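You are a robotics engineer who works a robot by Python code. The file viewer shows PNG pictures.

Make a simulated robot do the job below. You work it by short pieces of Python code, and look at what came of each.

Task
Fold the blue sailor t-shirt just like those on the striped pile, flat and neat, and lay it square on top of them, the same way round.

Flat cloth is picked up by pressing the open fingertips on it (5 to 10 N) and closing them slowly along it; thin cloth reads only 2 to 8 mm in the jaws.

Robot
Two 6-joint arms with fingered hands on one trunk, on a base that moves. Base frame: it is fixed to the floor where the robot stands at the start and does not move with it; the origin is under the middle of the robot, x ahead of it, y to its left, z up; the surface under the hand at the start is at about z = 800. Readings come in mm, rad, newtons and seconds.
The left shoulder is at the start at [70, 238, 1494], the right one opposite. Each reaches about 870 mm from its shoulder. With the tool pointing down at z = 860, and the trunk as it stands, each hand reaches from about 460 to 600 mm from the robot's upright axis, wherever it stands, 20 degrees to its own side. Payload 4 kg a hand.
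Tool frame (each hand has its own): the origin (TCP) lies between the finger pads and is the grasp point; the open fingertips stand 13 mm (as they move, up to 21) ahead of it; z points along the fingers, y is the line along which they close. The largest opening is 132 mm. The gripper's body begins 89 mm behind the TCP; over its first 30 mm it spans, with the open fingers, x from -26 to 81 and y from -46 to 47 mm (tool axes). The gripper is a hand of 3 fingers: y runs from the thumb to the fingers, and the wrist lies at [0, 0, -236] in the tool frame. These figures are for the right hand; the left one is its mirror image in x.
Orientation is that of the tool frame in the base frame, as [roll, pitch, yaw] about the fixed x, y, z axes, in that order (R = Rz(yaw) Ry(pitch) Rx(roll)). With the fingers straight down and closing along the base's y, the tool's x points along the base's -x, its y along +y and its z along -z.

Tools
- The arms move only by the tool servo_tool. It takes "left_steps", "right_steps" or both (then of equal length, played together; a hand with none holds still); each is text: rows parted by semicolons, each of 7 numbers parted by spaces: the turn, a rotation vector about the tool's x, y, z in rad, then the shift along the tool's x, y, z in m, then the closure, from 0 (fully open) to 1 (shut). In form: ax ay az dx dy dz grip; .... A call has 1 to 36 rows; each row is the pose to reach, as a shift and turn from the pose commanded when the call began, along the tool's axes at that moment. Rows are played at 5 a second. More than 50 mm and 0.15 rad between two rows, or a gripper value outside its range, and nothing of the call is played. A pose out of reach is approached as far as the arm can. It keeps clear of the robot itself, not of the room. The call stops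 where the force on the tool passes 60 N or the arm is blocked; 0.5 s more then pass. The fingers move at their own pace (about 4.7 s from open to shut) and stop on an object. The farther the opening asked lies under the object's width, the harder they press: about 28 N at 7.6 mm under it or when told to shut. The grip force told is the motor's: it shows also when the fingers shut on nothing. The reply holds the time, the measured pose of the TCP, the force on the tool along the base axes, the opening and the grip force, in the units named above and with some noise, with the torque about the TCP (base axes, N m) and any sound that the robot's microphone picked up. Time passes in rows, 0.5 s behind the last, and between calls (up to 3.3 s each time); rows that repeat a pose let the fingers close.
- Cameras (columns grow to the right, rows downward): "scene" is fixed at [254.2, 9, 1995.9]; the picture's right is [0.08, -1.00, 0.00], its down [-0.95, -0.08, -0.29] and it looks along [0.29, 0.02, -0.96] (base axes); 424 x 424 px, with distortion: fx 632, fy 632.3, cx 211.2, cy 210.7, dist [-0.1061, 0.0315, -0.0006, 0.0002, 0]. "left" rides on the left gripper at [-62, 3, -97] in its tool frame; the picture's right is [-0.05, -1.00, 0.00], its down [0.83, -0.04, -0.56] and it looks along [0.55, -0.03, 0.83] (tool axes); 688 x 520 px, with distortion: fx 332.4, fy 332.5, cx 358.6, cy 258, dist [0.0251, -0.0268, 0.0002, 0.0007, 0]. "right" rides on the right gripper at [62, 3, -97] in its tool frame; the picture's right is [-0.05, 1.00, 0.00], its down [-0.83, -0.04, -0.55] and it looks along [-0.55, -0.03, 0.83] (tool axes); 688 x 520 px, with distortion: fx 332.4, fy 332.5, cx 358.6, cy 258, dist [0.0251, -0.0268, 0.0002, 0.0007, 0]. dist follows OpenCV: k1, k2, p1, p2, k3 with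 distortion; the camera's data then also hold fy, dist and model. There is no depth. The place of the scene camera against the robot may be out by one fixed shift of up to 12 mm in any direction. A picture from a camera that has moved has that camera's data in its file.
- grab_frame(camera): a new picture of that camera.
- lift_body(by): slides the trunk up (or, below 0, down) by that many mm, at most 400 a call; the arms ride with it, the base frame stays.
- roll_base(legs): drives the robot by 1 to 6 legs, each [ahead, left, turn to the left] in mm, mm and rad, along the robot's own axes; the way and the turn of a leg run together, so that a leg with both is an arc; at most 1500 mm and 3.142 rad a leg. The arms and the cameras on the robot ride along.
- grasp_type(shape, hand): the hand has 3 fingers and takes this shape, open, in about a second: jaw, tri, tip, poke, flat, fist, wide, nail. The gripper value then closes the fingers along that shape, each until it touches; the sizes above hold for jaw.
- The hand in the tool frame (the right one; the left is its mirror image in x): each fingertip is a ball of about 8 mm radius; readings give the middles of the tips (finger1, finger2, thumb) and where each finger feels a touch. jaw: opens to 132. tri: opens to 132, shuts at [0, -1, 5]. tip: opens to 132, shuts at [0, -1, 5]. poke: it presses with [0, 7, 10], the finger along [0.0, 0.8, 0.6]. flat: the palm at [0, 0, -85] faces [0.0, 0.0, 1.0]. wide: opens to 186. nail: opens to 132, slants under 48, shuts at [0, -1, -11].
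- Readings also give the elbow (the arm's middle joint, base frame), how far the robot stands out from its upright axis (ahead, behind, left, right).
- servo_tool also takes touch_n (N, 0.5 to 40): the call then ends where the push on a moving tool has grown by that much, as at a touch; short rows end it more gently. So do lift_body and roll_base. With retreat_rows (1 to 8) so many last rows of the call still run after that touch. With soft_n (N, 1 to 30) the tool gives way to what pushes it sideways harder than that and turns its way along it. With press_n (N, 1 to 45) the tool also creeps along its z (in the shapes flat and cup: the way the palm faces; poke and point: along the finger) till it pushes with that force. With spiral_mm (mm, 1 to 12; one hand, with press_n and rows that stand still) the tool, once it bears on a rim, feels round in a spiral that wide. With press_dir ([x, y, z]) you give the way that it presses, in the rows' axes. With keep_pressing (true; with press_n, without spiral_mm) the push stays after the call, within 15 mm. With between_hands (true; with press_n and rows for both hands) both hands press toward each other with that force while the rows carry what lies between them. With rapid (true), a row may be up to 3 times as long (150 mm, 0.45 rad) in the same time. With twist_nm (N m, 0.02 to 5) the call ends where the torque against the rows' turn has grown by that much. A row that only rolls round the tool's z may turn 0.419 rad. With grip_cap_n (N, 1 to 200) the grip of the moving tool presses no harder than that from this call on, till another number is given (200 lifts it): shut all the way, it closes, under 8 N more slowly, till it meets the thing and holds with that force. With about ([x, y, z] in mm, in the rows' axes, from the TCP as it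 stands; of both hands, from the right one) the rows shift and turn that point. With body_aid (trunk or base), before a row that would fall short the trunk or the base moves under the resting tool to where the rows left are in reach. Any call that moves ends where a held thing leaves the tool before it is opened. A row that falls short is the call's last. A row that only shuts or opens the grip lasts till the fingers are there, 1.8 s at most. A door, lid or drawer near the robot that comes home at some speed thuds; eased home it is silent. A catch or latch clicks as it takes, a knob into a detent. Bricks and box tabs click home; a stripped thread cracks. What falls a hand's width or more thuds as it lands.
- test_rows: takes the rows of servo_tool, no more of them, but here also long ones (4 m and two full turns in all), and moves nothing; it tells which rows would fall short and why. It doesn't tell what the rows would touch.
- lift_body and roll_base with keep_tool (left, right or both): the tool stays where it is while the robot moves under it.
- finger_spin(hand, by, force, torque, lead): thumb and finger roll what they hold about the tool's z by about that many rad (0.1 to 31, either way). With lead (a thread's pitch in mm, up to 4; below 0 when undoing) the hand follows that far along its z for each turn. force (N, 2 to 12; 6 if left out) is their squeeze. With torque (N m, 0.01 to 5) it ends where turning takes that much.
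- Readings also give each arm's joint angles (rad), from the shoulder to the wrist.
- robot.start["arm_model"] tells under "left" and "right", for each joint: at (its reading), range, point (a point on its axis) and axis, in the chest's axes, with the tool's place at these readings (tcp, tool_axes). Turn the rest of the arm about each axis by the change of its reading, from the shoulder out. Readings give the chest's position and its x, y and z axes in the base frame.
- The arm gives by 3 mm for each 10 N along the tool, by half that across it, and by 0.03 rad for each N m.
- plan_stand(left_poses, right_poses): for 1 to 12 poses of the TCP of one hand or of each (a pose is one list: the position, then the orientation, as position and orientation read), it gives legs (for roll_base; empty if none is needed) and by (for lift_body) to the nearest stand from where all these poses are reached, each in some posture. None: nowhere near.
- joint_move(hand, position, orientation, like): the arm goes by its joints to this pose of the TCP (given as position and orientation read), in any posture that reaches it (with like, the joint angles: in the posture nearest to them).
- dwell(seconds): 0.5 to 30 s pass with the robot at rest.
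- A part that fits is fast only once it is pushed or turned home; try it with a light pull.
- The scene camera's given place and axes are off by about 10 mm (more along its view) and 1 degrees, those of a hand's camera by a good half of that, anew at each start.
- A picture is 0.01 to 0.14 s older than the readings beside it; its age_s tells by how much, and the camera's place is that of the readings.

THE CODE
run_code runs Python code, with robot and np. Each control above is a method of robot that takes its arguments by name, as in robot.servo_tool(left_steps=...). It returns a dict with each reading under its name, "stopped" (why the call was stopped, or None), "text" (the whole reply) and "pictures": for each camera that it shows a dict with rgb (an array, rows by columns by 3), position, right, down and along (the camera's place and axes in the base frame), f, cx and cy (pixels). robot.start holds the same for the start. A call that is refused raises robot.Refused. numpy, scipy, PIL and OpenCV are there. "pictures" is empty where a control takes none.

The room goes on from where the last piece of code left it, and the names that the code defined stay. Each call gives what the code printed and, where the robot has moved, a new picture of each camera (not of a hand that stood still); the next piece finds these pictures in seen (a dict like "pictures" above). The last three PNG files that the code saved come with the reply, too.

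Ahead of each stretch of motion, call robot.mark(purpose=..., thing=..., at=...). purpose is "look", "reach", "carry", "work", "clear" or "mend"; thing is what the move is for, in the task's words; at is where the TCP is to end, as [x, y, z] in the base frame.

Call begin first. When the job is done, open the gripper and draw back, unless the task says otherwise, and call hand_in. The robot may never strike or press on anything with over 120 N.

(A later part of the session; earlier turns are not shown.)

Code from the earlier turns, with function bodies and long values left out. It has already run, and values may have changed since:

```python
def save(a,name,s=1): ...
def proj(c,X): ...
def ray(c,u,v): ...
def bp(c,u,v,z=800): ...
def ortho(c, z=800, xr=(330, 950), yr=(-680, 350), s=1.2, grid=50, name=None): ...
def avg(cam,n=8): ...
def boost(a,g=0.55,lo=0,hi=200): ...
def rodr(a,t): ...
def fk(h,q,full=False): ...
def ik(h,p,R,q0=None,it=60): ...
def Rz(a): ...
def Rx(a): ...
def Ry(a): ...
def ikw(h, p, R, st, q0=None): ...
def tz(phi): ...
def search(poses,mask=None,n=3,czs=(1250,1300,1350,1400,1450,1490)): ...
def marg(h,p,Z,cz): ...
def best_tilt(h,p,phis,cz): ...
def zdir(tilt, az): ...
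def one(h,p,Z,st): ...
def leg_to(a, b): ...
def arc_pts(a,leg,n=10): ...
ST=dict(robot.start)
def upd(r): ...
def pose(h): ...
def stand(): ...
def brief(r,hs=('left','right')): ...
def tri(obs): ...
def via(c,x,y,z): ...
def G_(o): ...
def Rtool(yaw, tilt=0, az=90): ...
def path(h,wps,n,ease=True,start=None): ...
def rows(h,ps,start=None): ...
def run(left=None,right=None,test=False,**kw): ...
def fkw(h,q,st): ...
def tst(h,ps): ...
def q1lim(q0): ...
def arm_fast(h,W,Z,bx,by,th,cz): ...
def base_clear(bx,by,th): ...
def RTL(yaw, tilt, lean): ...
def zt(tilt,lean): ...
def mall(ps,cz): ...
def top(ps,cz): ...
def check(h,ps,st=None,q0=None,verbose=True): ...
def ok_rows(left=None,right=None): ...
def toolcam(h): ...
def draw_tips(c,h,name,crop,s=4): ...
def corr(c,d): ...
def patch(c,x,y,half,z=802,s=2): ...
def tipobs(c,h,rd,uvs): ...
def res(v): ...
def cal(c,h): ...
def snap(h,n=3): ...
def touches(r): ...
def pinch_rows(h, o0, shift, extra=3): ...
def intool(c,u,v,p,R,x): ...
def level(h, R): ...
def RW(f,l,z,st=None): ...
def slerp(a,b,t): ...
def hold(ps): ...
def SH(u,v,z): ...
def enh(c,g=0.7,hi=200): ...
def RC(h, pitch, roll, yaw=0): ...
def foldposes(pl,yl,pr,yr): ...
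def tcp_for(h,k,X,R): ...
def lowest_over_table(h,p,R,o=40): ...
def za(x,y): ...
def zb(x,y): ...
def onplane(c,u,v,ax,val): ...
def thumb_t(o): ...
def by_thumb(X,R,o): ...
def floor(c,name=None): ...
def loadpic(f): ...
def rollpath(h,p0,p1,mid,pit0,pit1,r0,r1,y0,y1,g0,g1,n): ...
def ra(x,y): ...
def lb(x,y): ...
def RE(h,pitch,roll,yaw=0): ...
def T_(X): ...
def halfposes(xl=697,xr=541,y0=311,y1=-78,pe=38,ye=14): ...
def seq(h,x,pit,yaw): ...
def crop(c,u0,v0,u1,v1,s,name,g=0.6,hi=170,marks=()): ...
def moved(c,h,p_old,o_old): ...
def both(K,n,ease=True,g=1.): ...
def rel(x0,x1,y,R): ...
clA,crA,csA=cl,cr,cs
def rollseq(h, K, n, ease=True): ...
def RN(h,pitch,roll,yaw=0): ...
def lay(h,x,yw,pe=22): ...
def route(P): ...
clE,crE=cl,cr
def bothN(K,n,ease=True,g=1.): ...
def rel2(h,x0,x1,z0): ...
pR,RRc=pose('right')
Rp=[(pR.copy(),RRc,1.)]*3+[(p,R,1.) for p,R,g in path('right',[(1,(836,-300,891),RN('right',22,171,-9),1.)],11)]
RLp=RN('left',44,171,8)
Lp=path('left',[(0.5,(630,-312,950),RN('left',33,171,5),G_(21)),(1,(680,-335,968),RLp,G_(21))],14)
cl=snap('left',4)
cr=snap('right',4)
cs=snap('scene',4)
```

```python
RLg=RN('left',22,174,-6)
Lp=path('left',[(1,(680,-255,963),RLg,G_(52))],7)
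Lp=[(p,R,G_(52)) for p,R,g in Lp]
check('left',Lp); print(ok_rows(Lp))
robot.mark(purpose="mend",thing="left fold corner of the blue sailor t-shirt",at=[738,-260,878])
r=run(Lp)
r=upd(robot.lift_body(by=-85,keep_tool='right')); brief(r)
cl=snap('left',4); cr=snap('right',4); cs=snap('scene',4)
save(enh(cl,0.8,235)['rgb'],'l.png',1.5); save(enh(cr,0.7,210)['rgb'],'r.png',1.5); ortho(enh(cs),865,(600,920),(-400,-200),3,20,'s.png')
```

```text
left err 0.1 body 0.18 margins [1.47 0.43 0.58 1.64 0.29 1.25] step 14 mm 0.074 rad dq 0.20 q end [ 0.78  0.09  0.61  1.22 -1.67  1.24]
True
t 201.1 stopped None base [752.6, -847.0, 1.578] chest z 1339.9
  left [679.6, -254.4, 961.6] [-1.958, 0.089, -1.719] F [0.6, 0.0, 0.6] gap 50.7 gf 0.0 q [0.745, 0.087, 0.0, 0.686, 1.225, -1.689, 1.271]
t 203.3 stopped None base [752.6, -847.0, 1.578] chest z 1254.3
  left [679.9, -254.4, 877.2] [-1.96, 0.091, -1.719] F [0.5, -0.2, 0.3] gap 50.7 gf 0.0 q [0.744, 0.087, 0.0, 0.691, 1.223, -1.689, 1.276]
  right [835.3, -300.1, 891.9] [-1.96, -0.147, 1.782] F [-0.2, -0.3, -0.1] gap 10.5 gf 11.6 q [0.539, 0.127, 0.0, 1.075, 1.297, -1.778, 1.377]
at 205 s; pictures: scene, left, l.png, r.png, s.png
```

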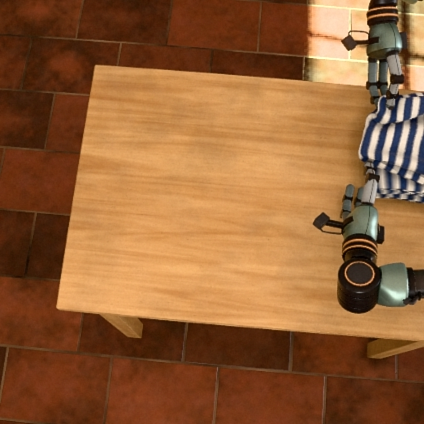

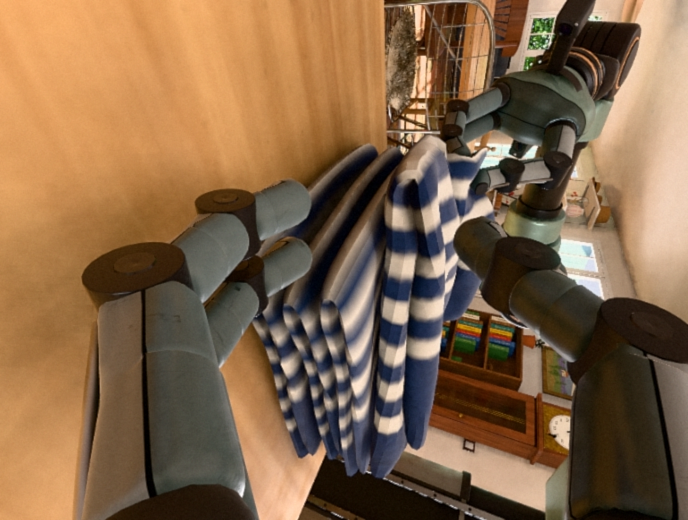

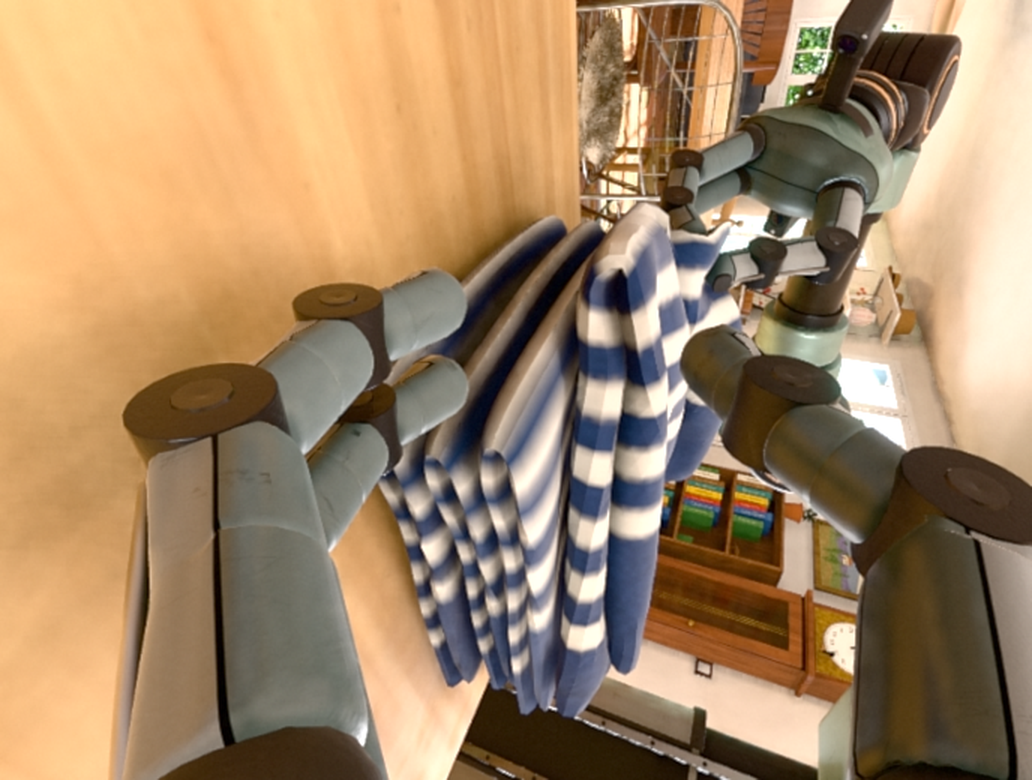

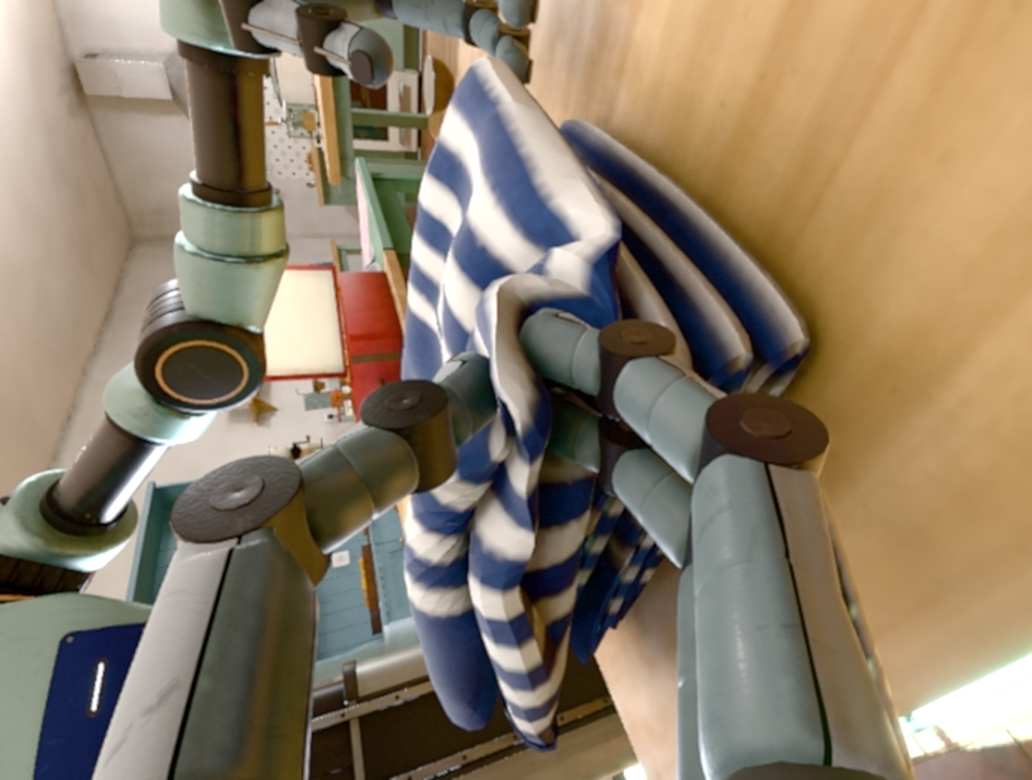

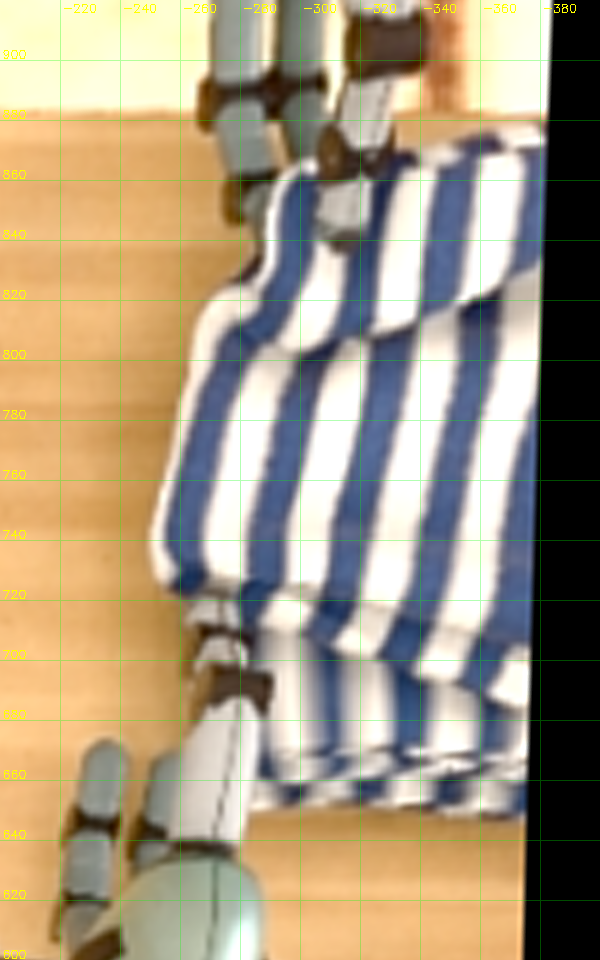

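```python
for nm,(u,v),x in (('corner',(412,176),723),('bottom',(385,200),722),('bottom2',(385,245),715),('top',(440,205),728),('top2',(446,250),722),('fold edge',(408,165),735)):
    print(nm,onplane(cl,u,v,0,x))
for nm,(u,v),z in (('pile fold',(338,268),852),('pile fold',(362,215),852),('pile fold',(378,188),852),('pile2 fold',(335,225),833),('pile3 fold',(330,180),813)):
    print(nm,onplane(cl,u,v,2,z))
p=np.array([738,-261,878.]); 
for o in(50,20,6):
    k=o/2-17
    print(o,[ (p+RLg@np.array(v)).round() for v in([12,o/2+8.5,5],[-12,o/2+8.5,5],[0,-(o/2+9.5),4],[23,46+k,-19],[23,56+k*.7,-48])])
```

```text
corner [ 723.  -249.4  875.8]
bottom [ 722.  -262.3  863.5]
bottom2 [ 715.  -283.4  865. ]
top [ 728.  -265.1  888.1]
top2 [ 722.  -286.   893.6]
fold edge [ 735.  -250.2  870.9]
pile fold [ 688.2 -278.9  852. ]
pile fold [ 719.9 -271.   852. ]
pile fold [ 744.8 -269.3  852. ]
pile2 fold [ 725.4 -283.9  833. ]
pile3 fold [ 763.6 -278.1  813. ]
50 [array([ 729., -269.,  844.]), array([ 732., -245.,  846.]), array([ 754., -266.,  908.]), array([ 698., -274.,  833.]), array([ 668., -270.,  837.])]
20 [array([ 734., -271.,  858.]), array([ 738., -247.,  860.]), array([ 749., -264.,  894.]), array([ 703., -276.,  847.]), array([ 672., -272.,  847.])]
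6 [array([ 737., -272.,  864.]), array([ 740., -248.,  867.]), array([ 746., -263.,  888.]), array([ 706., -277.,  853.]), array([ 674., -272.,  851.])]
at 205 s; pictures: none, as the robot has not moved
```

```python
Lp=path('left',[(0.5,(712,-258,877.5),RLg,G_(52)),(1,(740,-260,877.5),RLg,G_(52))],6)
Lp+=[(np.array([740,-260-2.5*s,877.5+2.5*s]),RLg,1.) for s in np.linspace(0,1,10)**2]
check('left',Lp); print(ok_rows(Lp))
r=run(Lp,grip_cap_n=12)
cl=snap('left',4); cr=snap('right',4); cs=snap('scene',4)
save(enh(cl,0.8,235)['rgb'],'l.png',1.5); save(enh(cr,0.7,210)['rgb'],'r.png',1.5); ortho(enh(cs),880,(600,920),(-400,-200),3,20,'s.png')
```

```text
left err 0.3 body 0.23 margins [1.87 0.39 0.58 1.65 0.34 1.68] step 12 mm 0.003 rad dq 0.03 q end [ 0.71 -0.02  0.74  1.17 -1.62  1.33]
True
t 211.2 stopped None base [752.6, -847.0, 1.578] chest z 1254.3
  left [739.8, -262.2, 879.7] [-1.962, 0.098, -1.71] F [0.2, 0.1, -0.2] gap 0.0 gf 11.8 q [0.67, -0.016, 0.0, 0.834, 1.164, -1.634, 1.363]
at 211 s; pictures: scene, left, l.png, r.png, s.png
```

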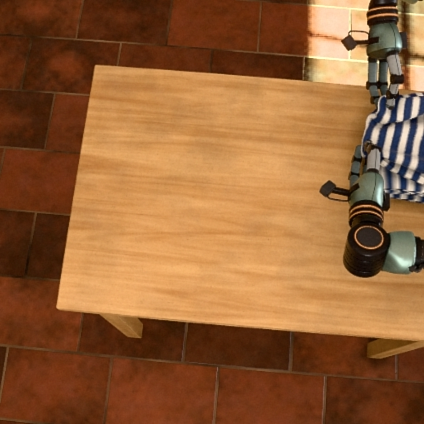

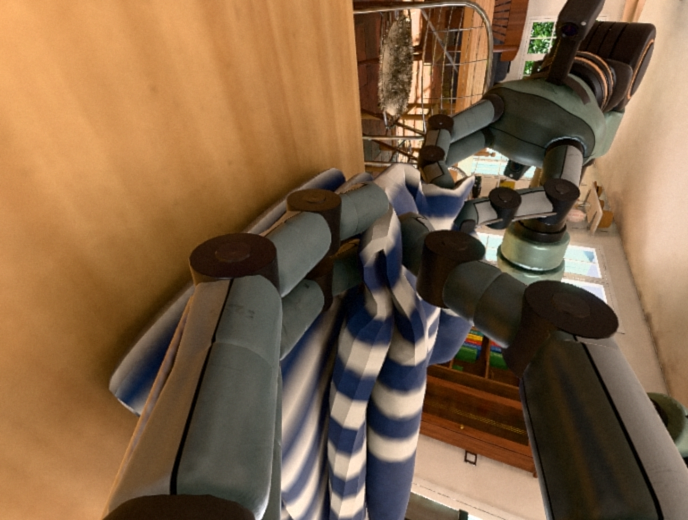

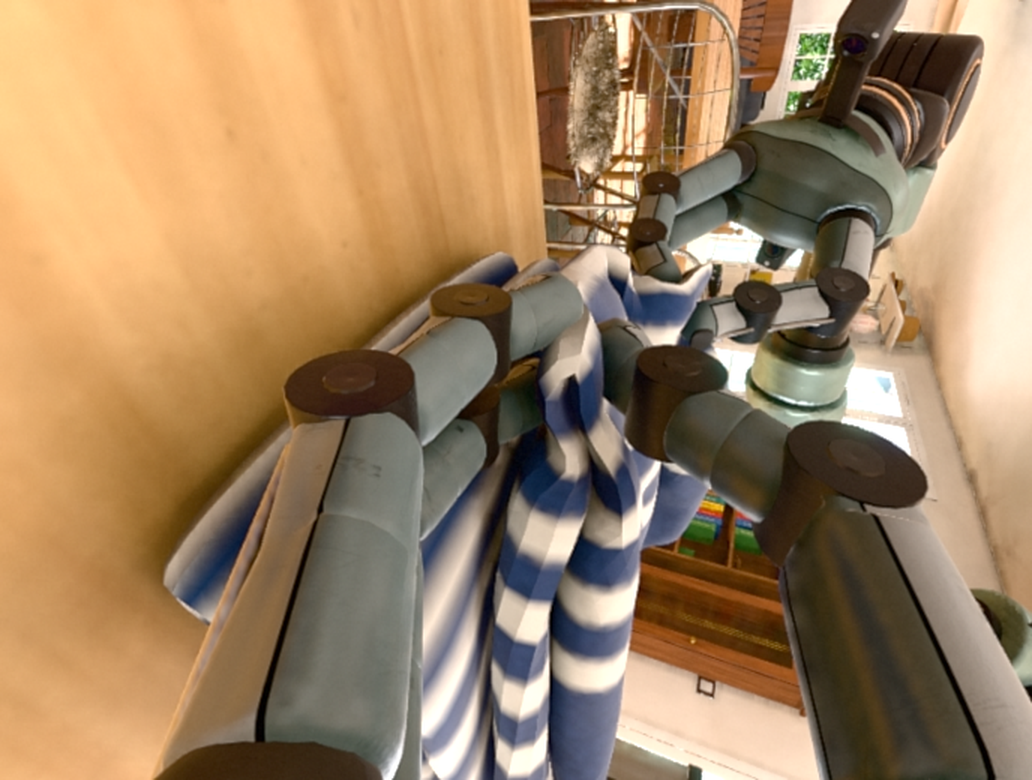

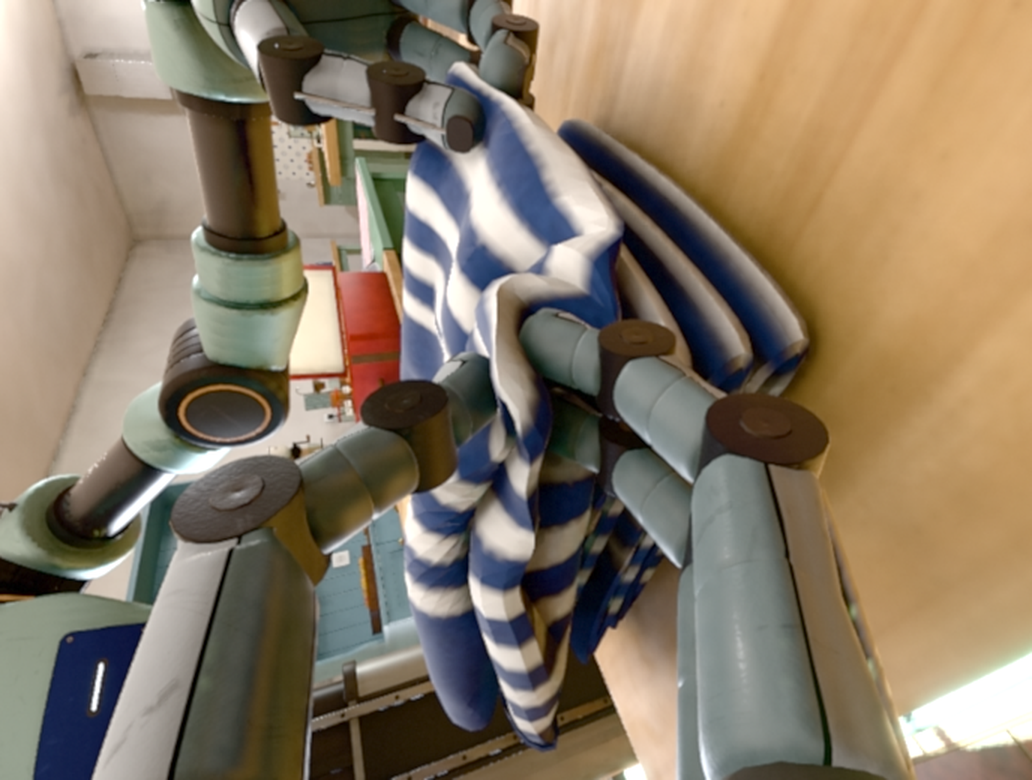

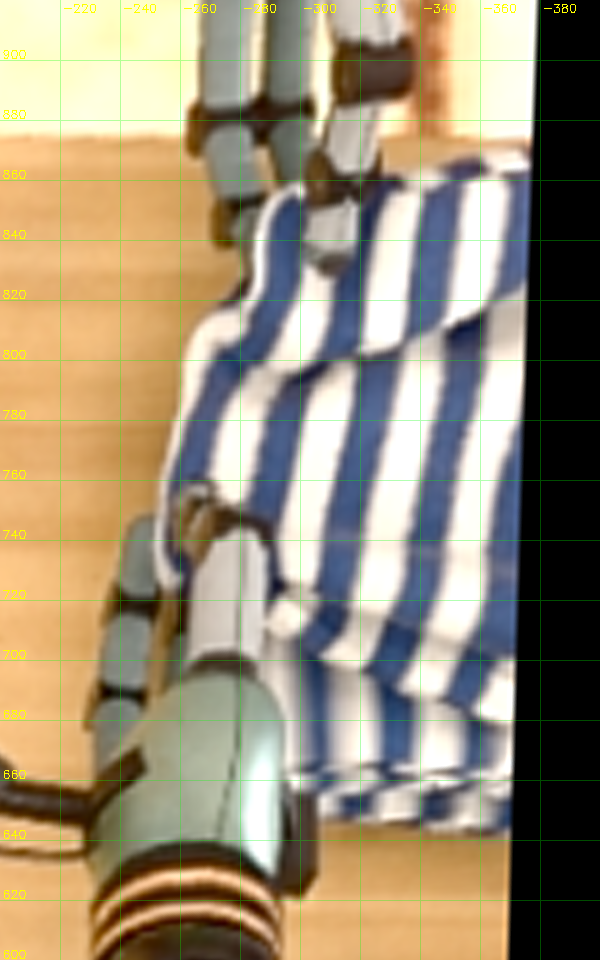

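```python
XL2,XR2=682.,837.
Lp=path('left',[(0.4,(716,-270,903),RN('left',22,168,-3),1.),(0.75,(692,-288,925),RN('left',21,158,0),1.),(1,(XL2,-308,942),RN('left',20,148,2),1.)],12)
Rp=path('right',[(0.4,(836,-299,903),RN('right',22,166,-6),1.),(0.75,(837,-302,922),RN('right',21,157,-3),1.),(1,(XR2,-311,939),RN('right',20,148,-2),1.)],12)
Lp=hold(Lp); Rp=hold(Rp)
check('left',Lp); check('right',Rp); print(ok_rows(Lp,Rp),[round(np.linalg.norm(a[0]-b[0])) for a,b in zip(Lp,Rp)])
robot.mark(purpose="mend",thing="folded blue sailor t-shirt: hang it straight and lay it anew on the pile",at=[837,-301,890])
r=run(Lp,Rp)
cl=snap('left',4); cr=snap('right',4); cs=snap('scene',4)
save(enh(cl,0.8,235)['rgb'],'l.png',1.5); save(enh(cr,0.7,210)['rgb'],'r.png',1.5); ortho(enh(cs),930,(600,920),(-400,-200),3,20,'s.png')
```

```text
left err 0.3 body 0.23 margins [1.56 0.39 0.76 1.51 0.34 1.63] step 11 mm 0.055 rad dq 0.07 q end [ 0.41  0.13  1.4   1.36 -1.65  1.24]
right err 0.2 body 0.33 margins [1.59 0.53 0.99 1.47 0.24 1.65] step 6 mm 0.051 rad dq 0.04 q end [ 0.44  0.17  1.34  1.4  -1.7   1.19]
True [106, 110, 114, 118, 123, 130, 137, 143, 147, 151, 153, 155]
t 214.2 stopped None base [752.6, -847.0, 1.578] chest z 1254.3
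  left [682.1, -308.7, 942.4] [-1.972, 0.525, -1.749] F [1.4, 0.2, -0.5] gap 0.0 gf 12.3 q [0.391, 0.138, 0.0, 1.436, 1.367, -1.651, 1.251]
  right [836.4, -311.5, 939.3] [-1.977, -0.52, 1.817] F [-1.2, -0.5, -0.7] gap 10.5 gf 12.2 q [0.415, 0.171, 0.0, 1.388, 1.401, -1.703, 1.211]
at 215 s; pictures: scene, right, left, l.png, r.png, s.png
```

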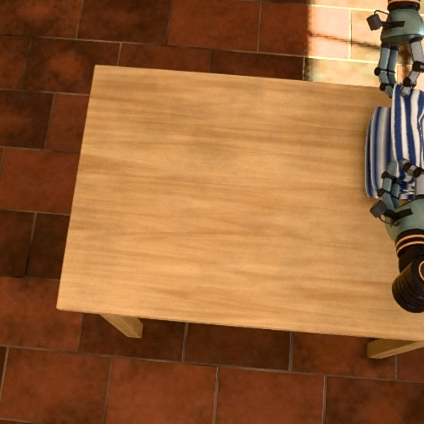

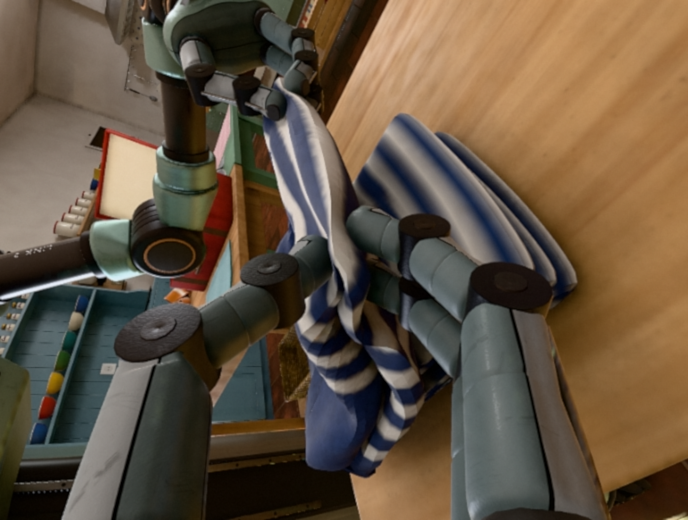

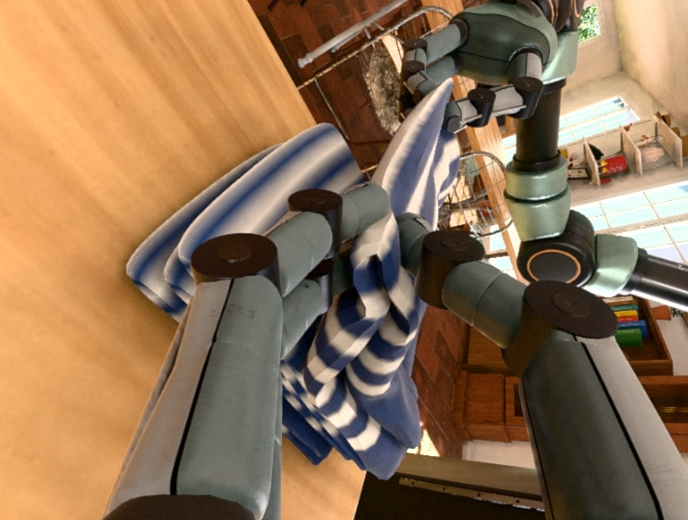

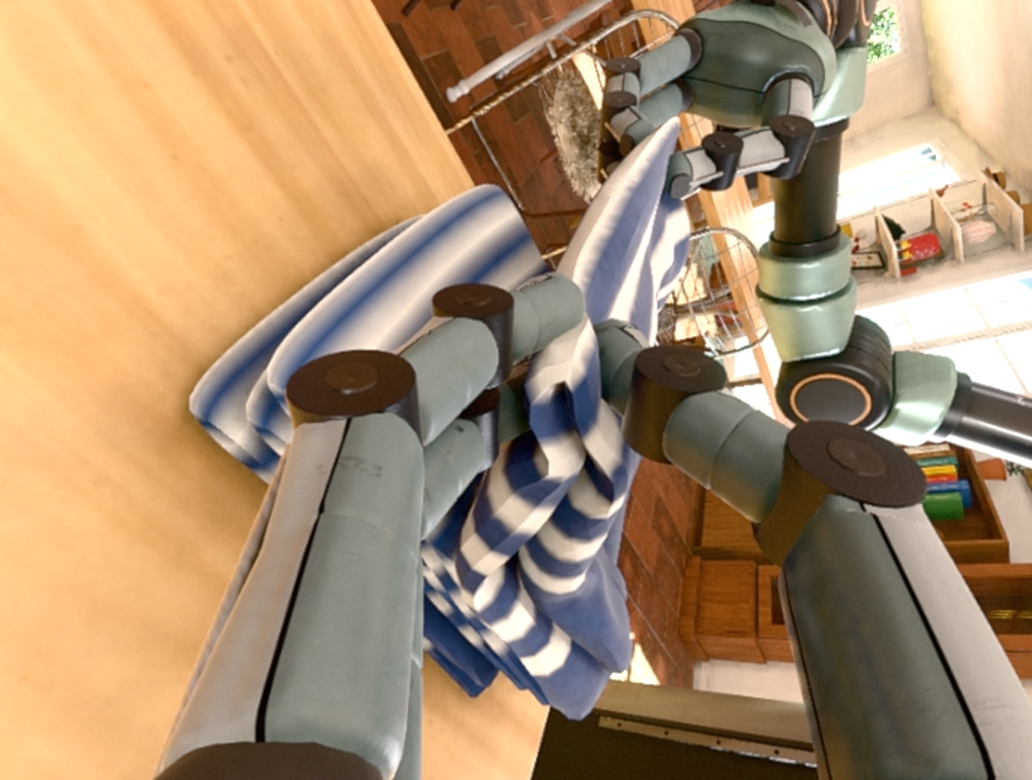

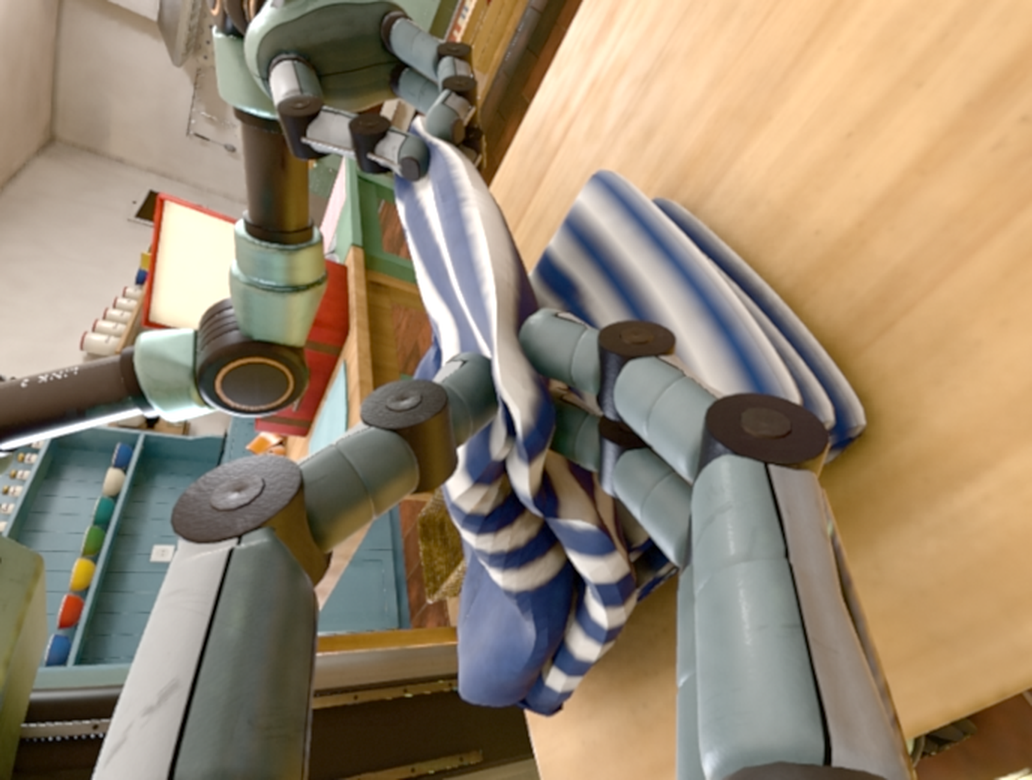

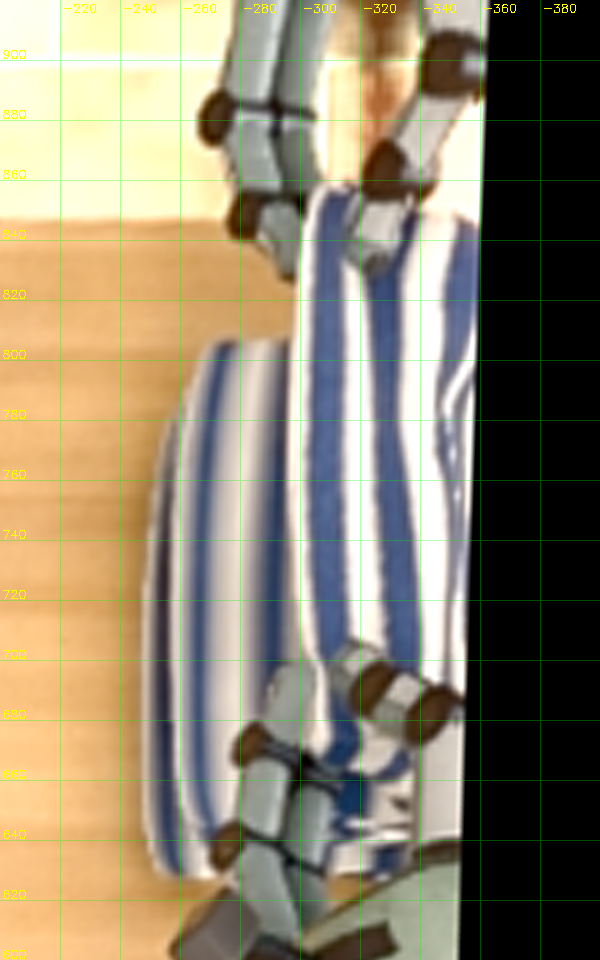

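```python
def bothN2(K,n,dy=0,dz=0,ease=True):
    L=path('left',[(t,(XL2,y+3*np.sin(np.radians(ro-90)),z+3*np.cos(np.radians(ro-90))),RN('left',pit,ro,yaw+2),1.) for t,y,z,pit,ro,yaw in K],n,ease)
    R=path('right',[(t,(XR2,y,z),RN('right',pit,ro,yaw),1.) for t,y,z,pit,ro,yaw in K],n,ease)
    return hold(L),hold(R)
Lp,Rp=bothN2([(0.3,-352,988,18,124,0),(0.62,-410,1038,16,102,2),(1,-465,1078,14,90,2)],16)
check('left',Lp); check('right',Rp); print(ok_rows(Lp,Rp))
r=run(Lp,Rp)
cl=snap('left',4); cr=snap('right',4)
save(enh(cl,0.8,235)['rgb'],'l.png',1.5); save(enh(cr,0.7,210)['rgb'],'r.png',1.5)
```

```text
left err 0.3 body 0.29 margins [1.21 0.54 0.27 1.18 0.35 1.8 ] step 19 mm 0.094 rad dq 0.08 q end [ 0.05  0.43  2.24  1.68 -1.42  0.74]
right err 0.2 body 0.33 margins [1.2  0.57 0.3  1.09 0.3  1.83] step 19 mm 0.093 rad dq 0.08 q end [ 0.05  0.51  2.22  1.77 -1.39  0.69]
True
t 218.3 stopped None base [752.6, -847.0, 1.578] chest z 1254.3
  left [682.3, -465.1, 1080.9] [-3.121, 1.323, -3.051] F [1.3, 0.4, -0.2] gap 0.0 gf 12.2 q [0.044, 0.445, 0.0, 2.265, 1.689, -1.408, 0.75]
  right [837.0, -464.5, 1077.6] [-3.138, -1.325, 3.105] F [-1.5, -0.5, -0.9] gap 10.2 gf 12.0 q [0.035, 0.534, 0.0, 2.236, 1.78, -1.372, 0.691]
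at 219 s; pictures: scene, right, left, l.png, r.png
```

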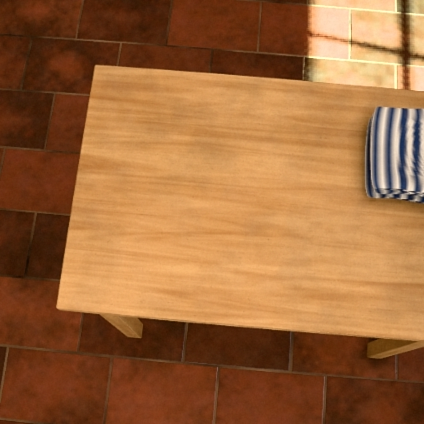

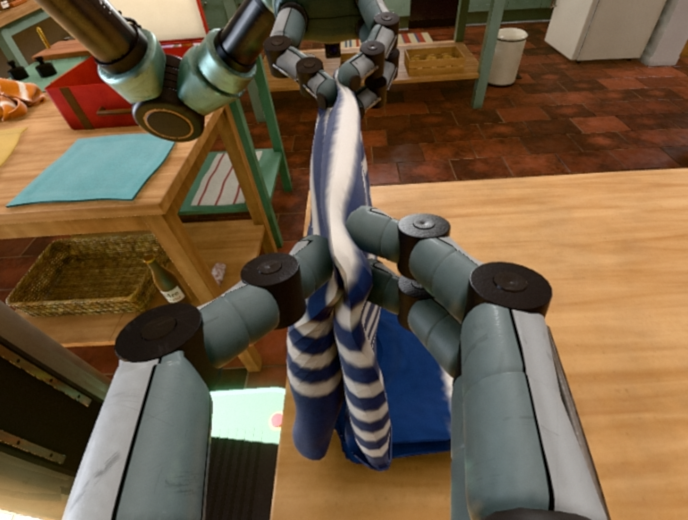

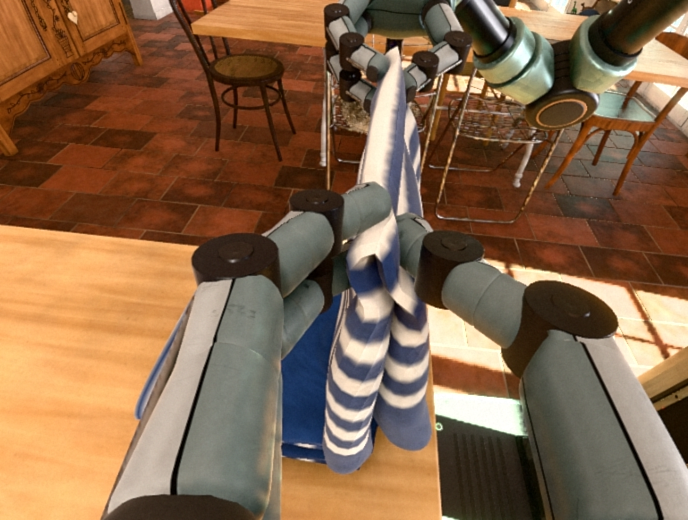

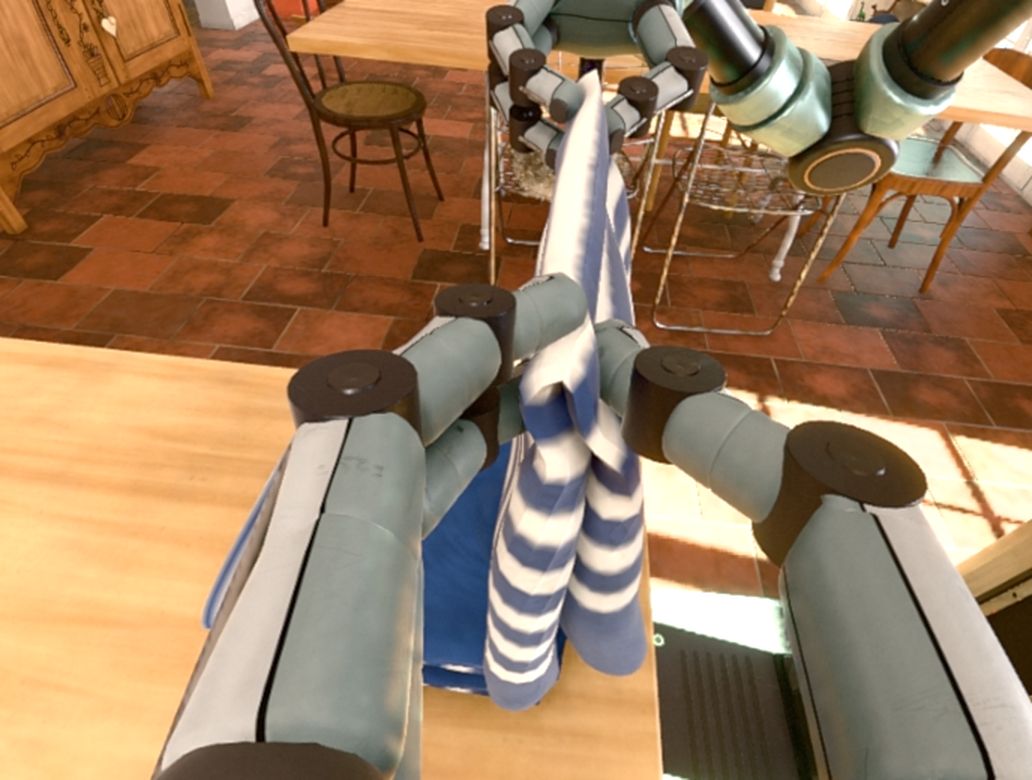

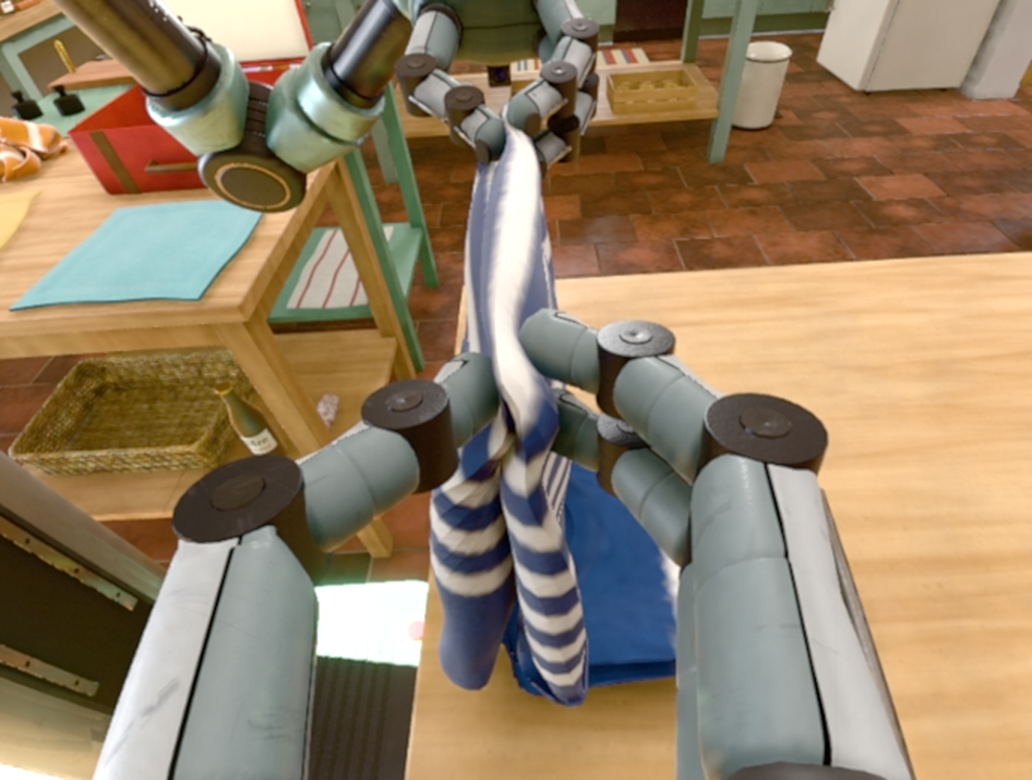

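```python
cs=snap('scene',6)
a=ortho(enh(csA),853,(620,900),(-400,-240),3.5,20); b=ortho(enh(cs),853,(620,900),(-400,-240),3.5,20)
save(np.hstack([a,b]),'s.png')
P=[((x,y,853),(0,255,0)) for x in(670,843) for y in range(-478,-280,20)]
crop(cr,270,290,470,490,4.5,'r.png',g=0.55,hi=190,marks=P); crop(cl,260,290,460,490,4.5,'l.png',g=0.7,hi=230,marks=P)
print('shoulder L',bp(cl,408,450,903).round(),'shoulder R',bp(cr,311,460,897).round(),'hem L',bp(cl,343,473,900).round(),'hem R',bp(cr,380,470,897).round())
```

```text
shoulder L [ 660. -503.  903.] shoulder R [ 861. -502.  897.] hem L [ 643. -460.  900.] hem R [ 870. -454.  897.]
at 219 s; pictures: s.png, r.png, l.png
```

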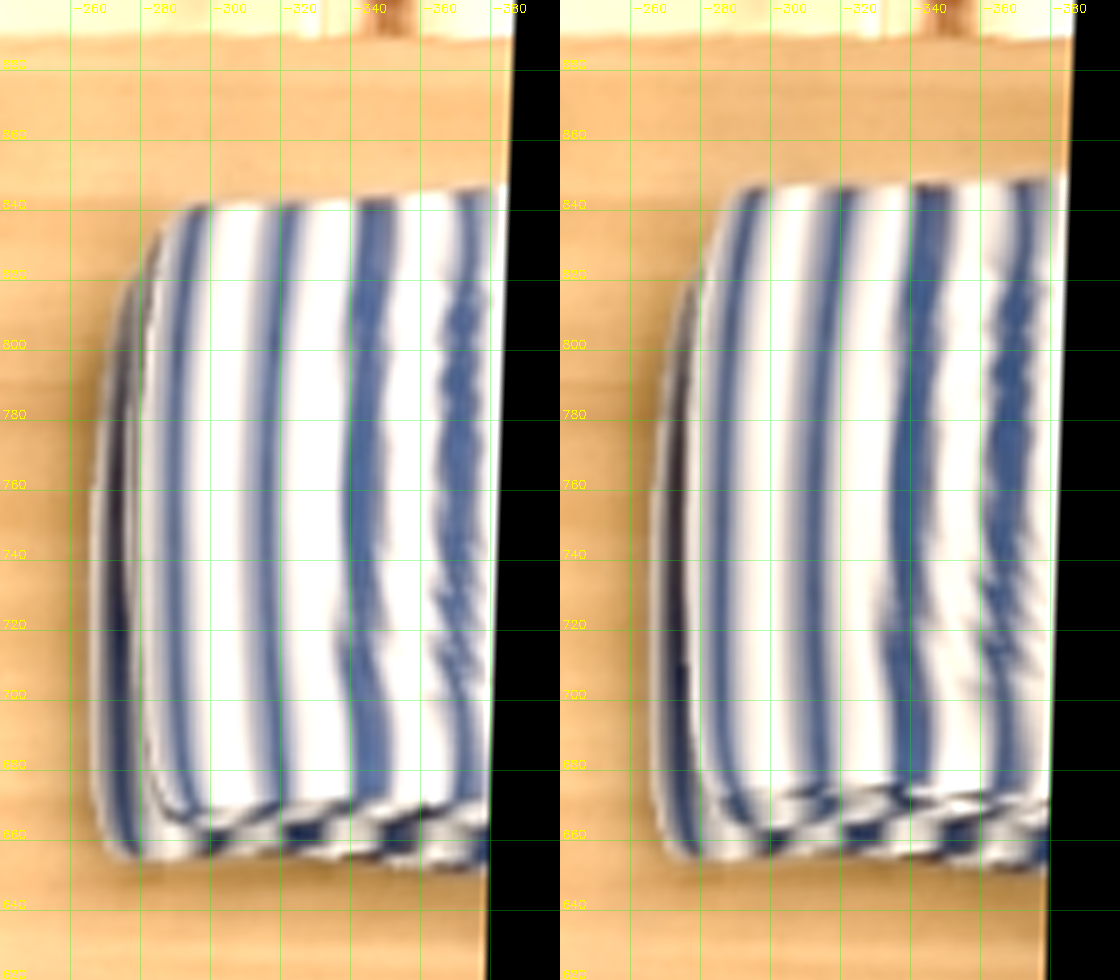

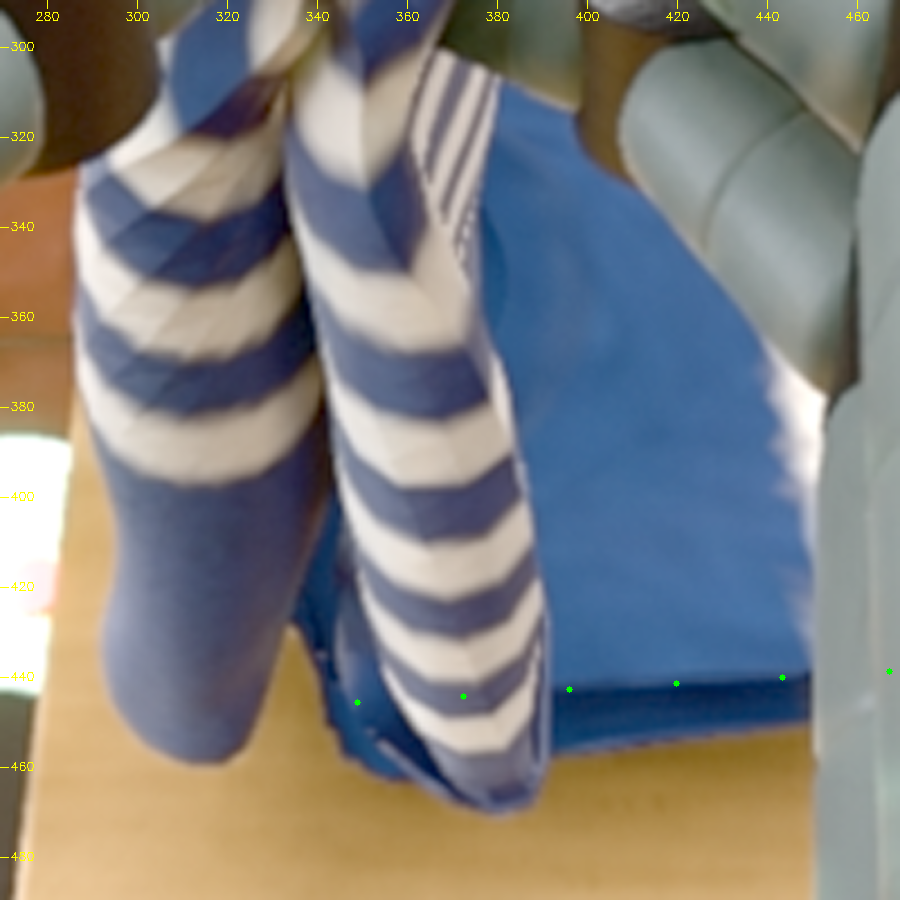

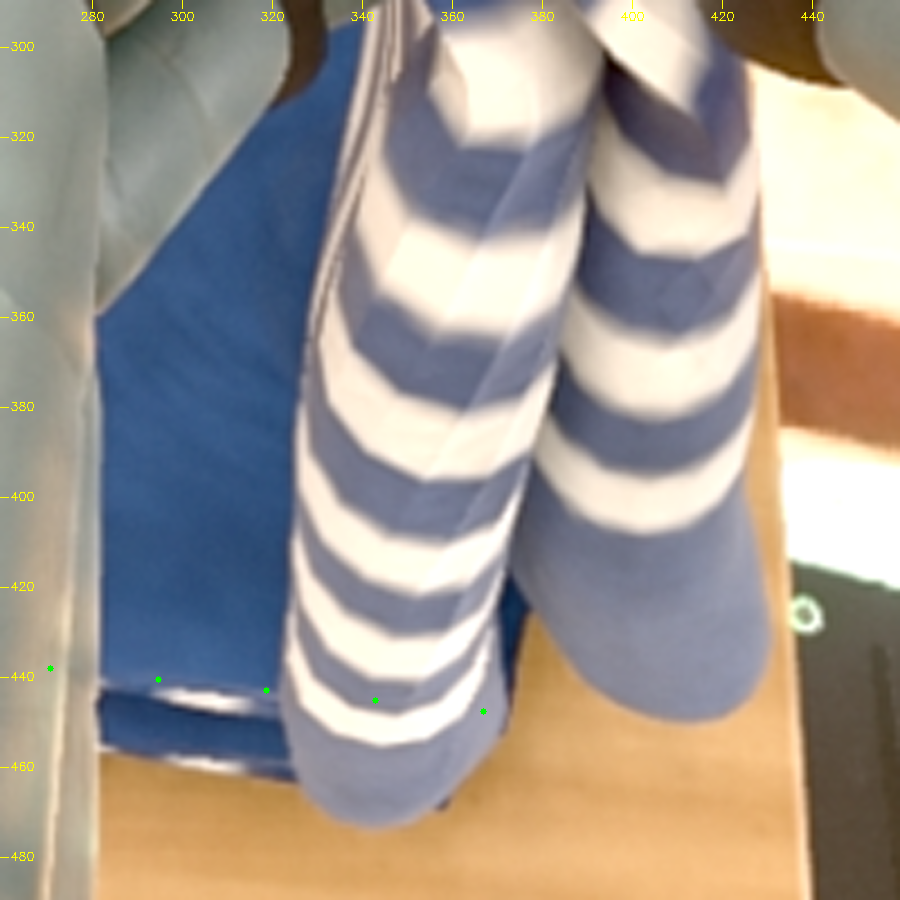

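```python
def prof(c,pts,z0,ds):
    return [tuple(int(round(v)) for v in onplane(c,u,v,2,z0-d)) for (u,v),d in zip(pts,ds)]
ds=[12,38,65,92,118,145,185]
print('now L hem half',prof(cl,[(368,322),(367,364),(354,396),(351,421),(350,440),(344,455),(343,473)],1081,ds))
print('now R hem half',prof(cr,[(350,330),(364,367),(367,397),(370,421),(372,441),(375,456),(380,470)],1077.6,[12,38,65,92,118,145,188]))
print('before L',prof(clE,[(366,299),(368,342),(362,378),(355,407),(349,428),(342,443),(340,465)],1099.7,[7,33,60,87,113,140,180]))
print('before R',prof(crE,[(362,344),(364,381),(365,402),(368,418),(369,431),(372,440),(380,452)],1099.7,[12,38,65,92,118,145,188]))
print('now L collar half',prof(cl,[(412,346),(406,382),(403,408),(410,450)],1081,[30,56,83,170]))
print('now R collar half',prof(cr,[(316,338),(312,369),(312,397),(312,459)],1077.6,[30,56,83,180]))
print('before L',prof(clE,[(408,322),(403,356),(398,382),(395,438)],1099.7,[25,51,78,165]))
print('before R',prof(crE,[(318,346),(313,374),(313,400),(317,446)],1099.7,[30,56,83,180]))
```

```text
now L hem half [(656, -462, 1069), (654, -464, 1043), (652, -460, 1016), (650, -460, 989), (648, -461, 963), (646, -459, 936), (644, -460, 896)]
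now R hem half [(857, -463, 1066), (859, -459, 1040), (861, -459, 1013), (864, -458, 986), (867, -458, 960), (868, -457, 933), (868, -454, 890)]
before L [(663, -419, 1093), (661, -422, 1067), (658, -421, 1040), (654, -420, 1013), (651, -418, 987), (650, -414, 960), (645, -414, 920)]
before R [(856, -418, 1088), (858, -418, 1062), (857, -418, 1035), (856, -418, 1008), (856, -418, 982), (855, -416, 955), (853, -411, 912)]
now L collar half [(659, -479, 1051), (656, -481, 1025), (655, -484, 998), (658, -503, 911)]
now R collar half [(850, -478, 1048), (851, -484, 1022), (853, -488, 995), (861, -502, 898)]
before L [(667, -436, 1075), (665, -438, 1049), (665, -439, 1022), (661, -449, 935)]
before R [(846, -435, 1070), (846, -441, 1044), (848, -445, 1017), (848, -457, 920)]
at 219 s; pictures: none, as the robot has not moved
```

```python
XL2,XR2=687.,832.
Lp=hold(path('left',[(1,(XL2,-500,1075),RN('left',-3,90,4),1.)],7)); Rp=hold(path('right',[(1,(XR2,-500,1072),RN('right',6,90,2),1.)],7))
check('left',Lp); check('right',Rp); ok=ok_rows(Lp,Rp); print(ok)
if ok:
    r=run(Lp,Rp)
    cl=snap('left',4); cr=snap('right',4)
    crop(cr,250,200,450,520,3,'r.png',g=0.55,hi=190); crop(cl,280,200,480,520,3,'l.png',g=0.7,hi=230)
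```

```text
left err 0.0 body 0.57 margins [0.96 0.83 0.27 0.92 0.62 2.29] step 6 mm 0.051 rad dq 0.06 q end [-0.19  0.43  2.22  1.94 -1.24  0.41]
right err 0.3 body 0.66 margins [1.01 0.92 0.24 0.95 0.64 2.33] step 6 mm 0.024 rad dq 0.03 q end [-0.15  0.58  2.27  1.91 -1.22  0.51]
True
t 220.8 stopped None base [752.6, -847.0, 1.578] chest z 1254.3
  left [686.8, -499.0, 1075.3] [0.082, 1.518, 0.157] F [0.7, 0.1, -0.4] gap 0.0 gf 12.2 q [-0.208, 0.445, 0.0, 2.243, 1.951, -1.216, 0.401]
  right [832.4, -500.3, 1072.0] [3.091, -1.466, -3.128] F [-0.4, 0.0, -0.6] gap 10.2 gf 12.0 q [-0.166, 0.604, 0.0, 2.29, 1.929, -1.197, 0.499]
at 221 s; pictures: scene, right, left, r.png, l.png
```

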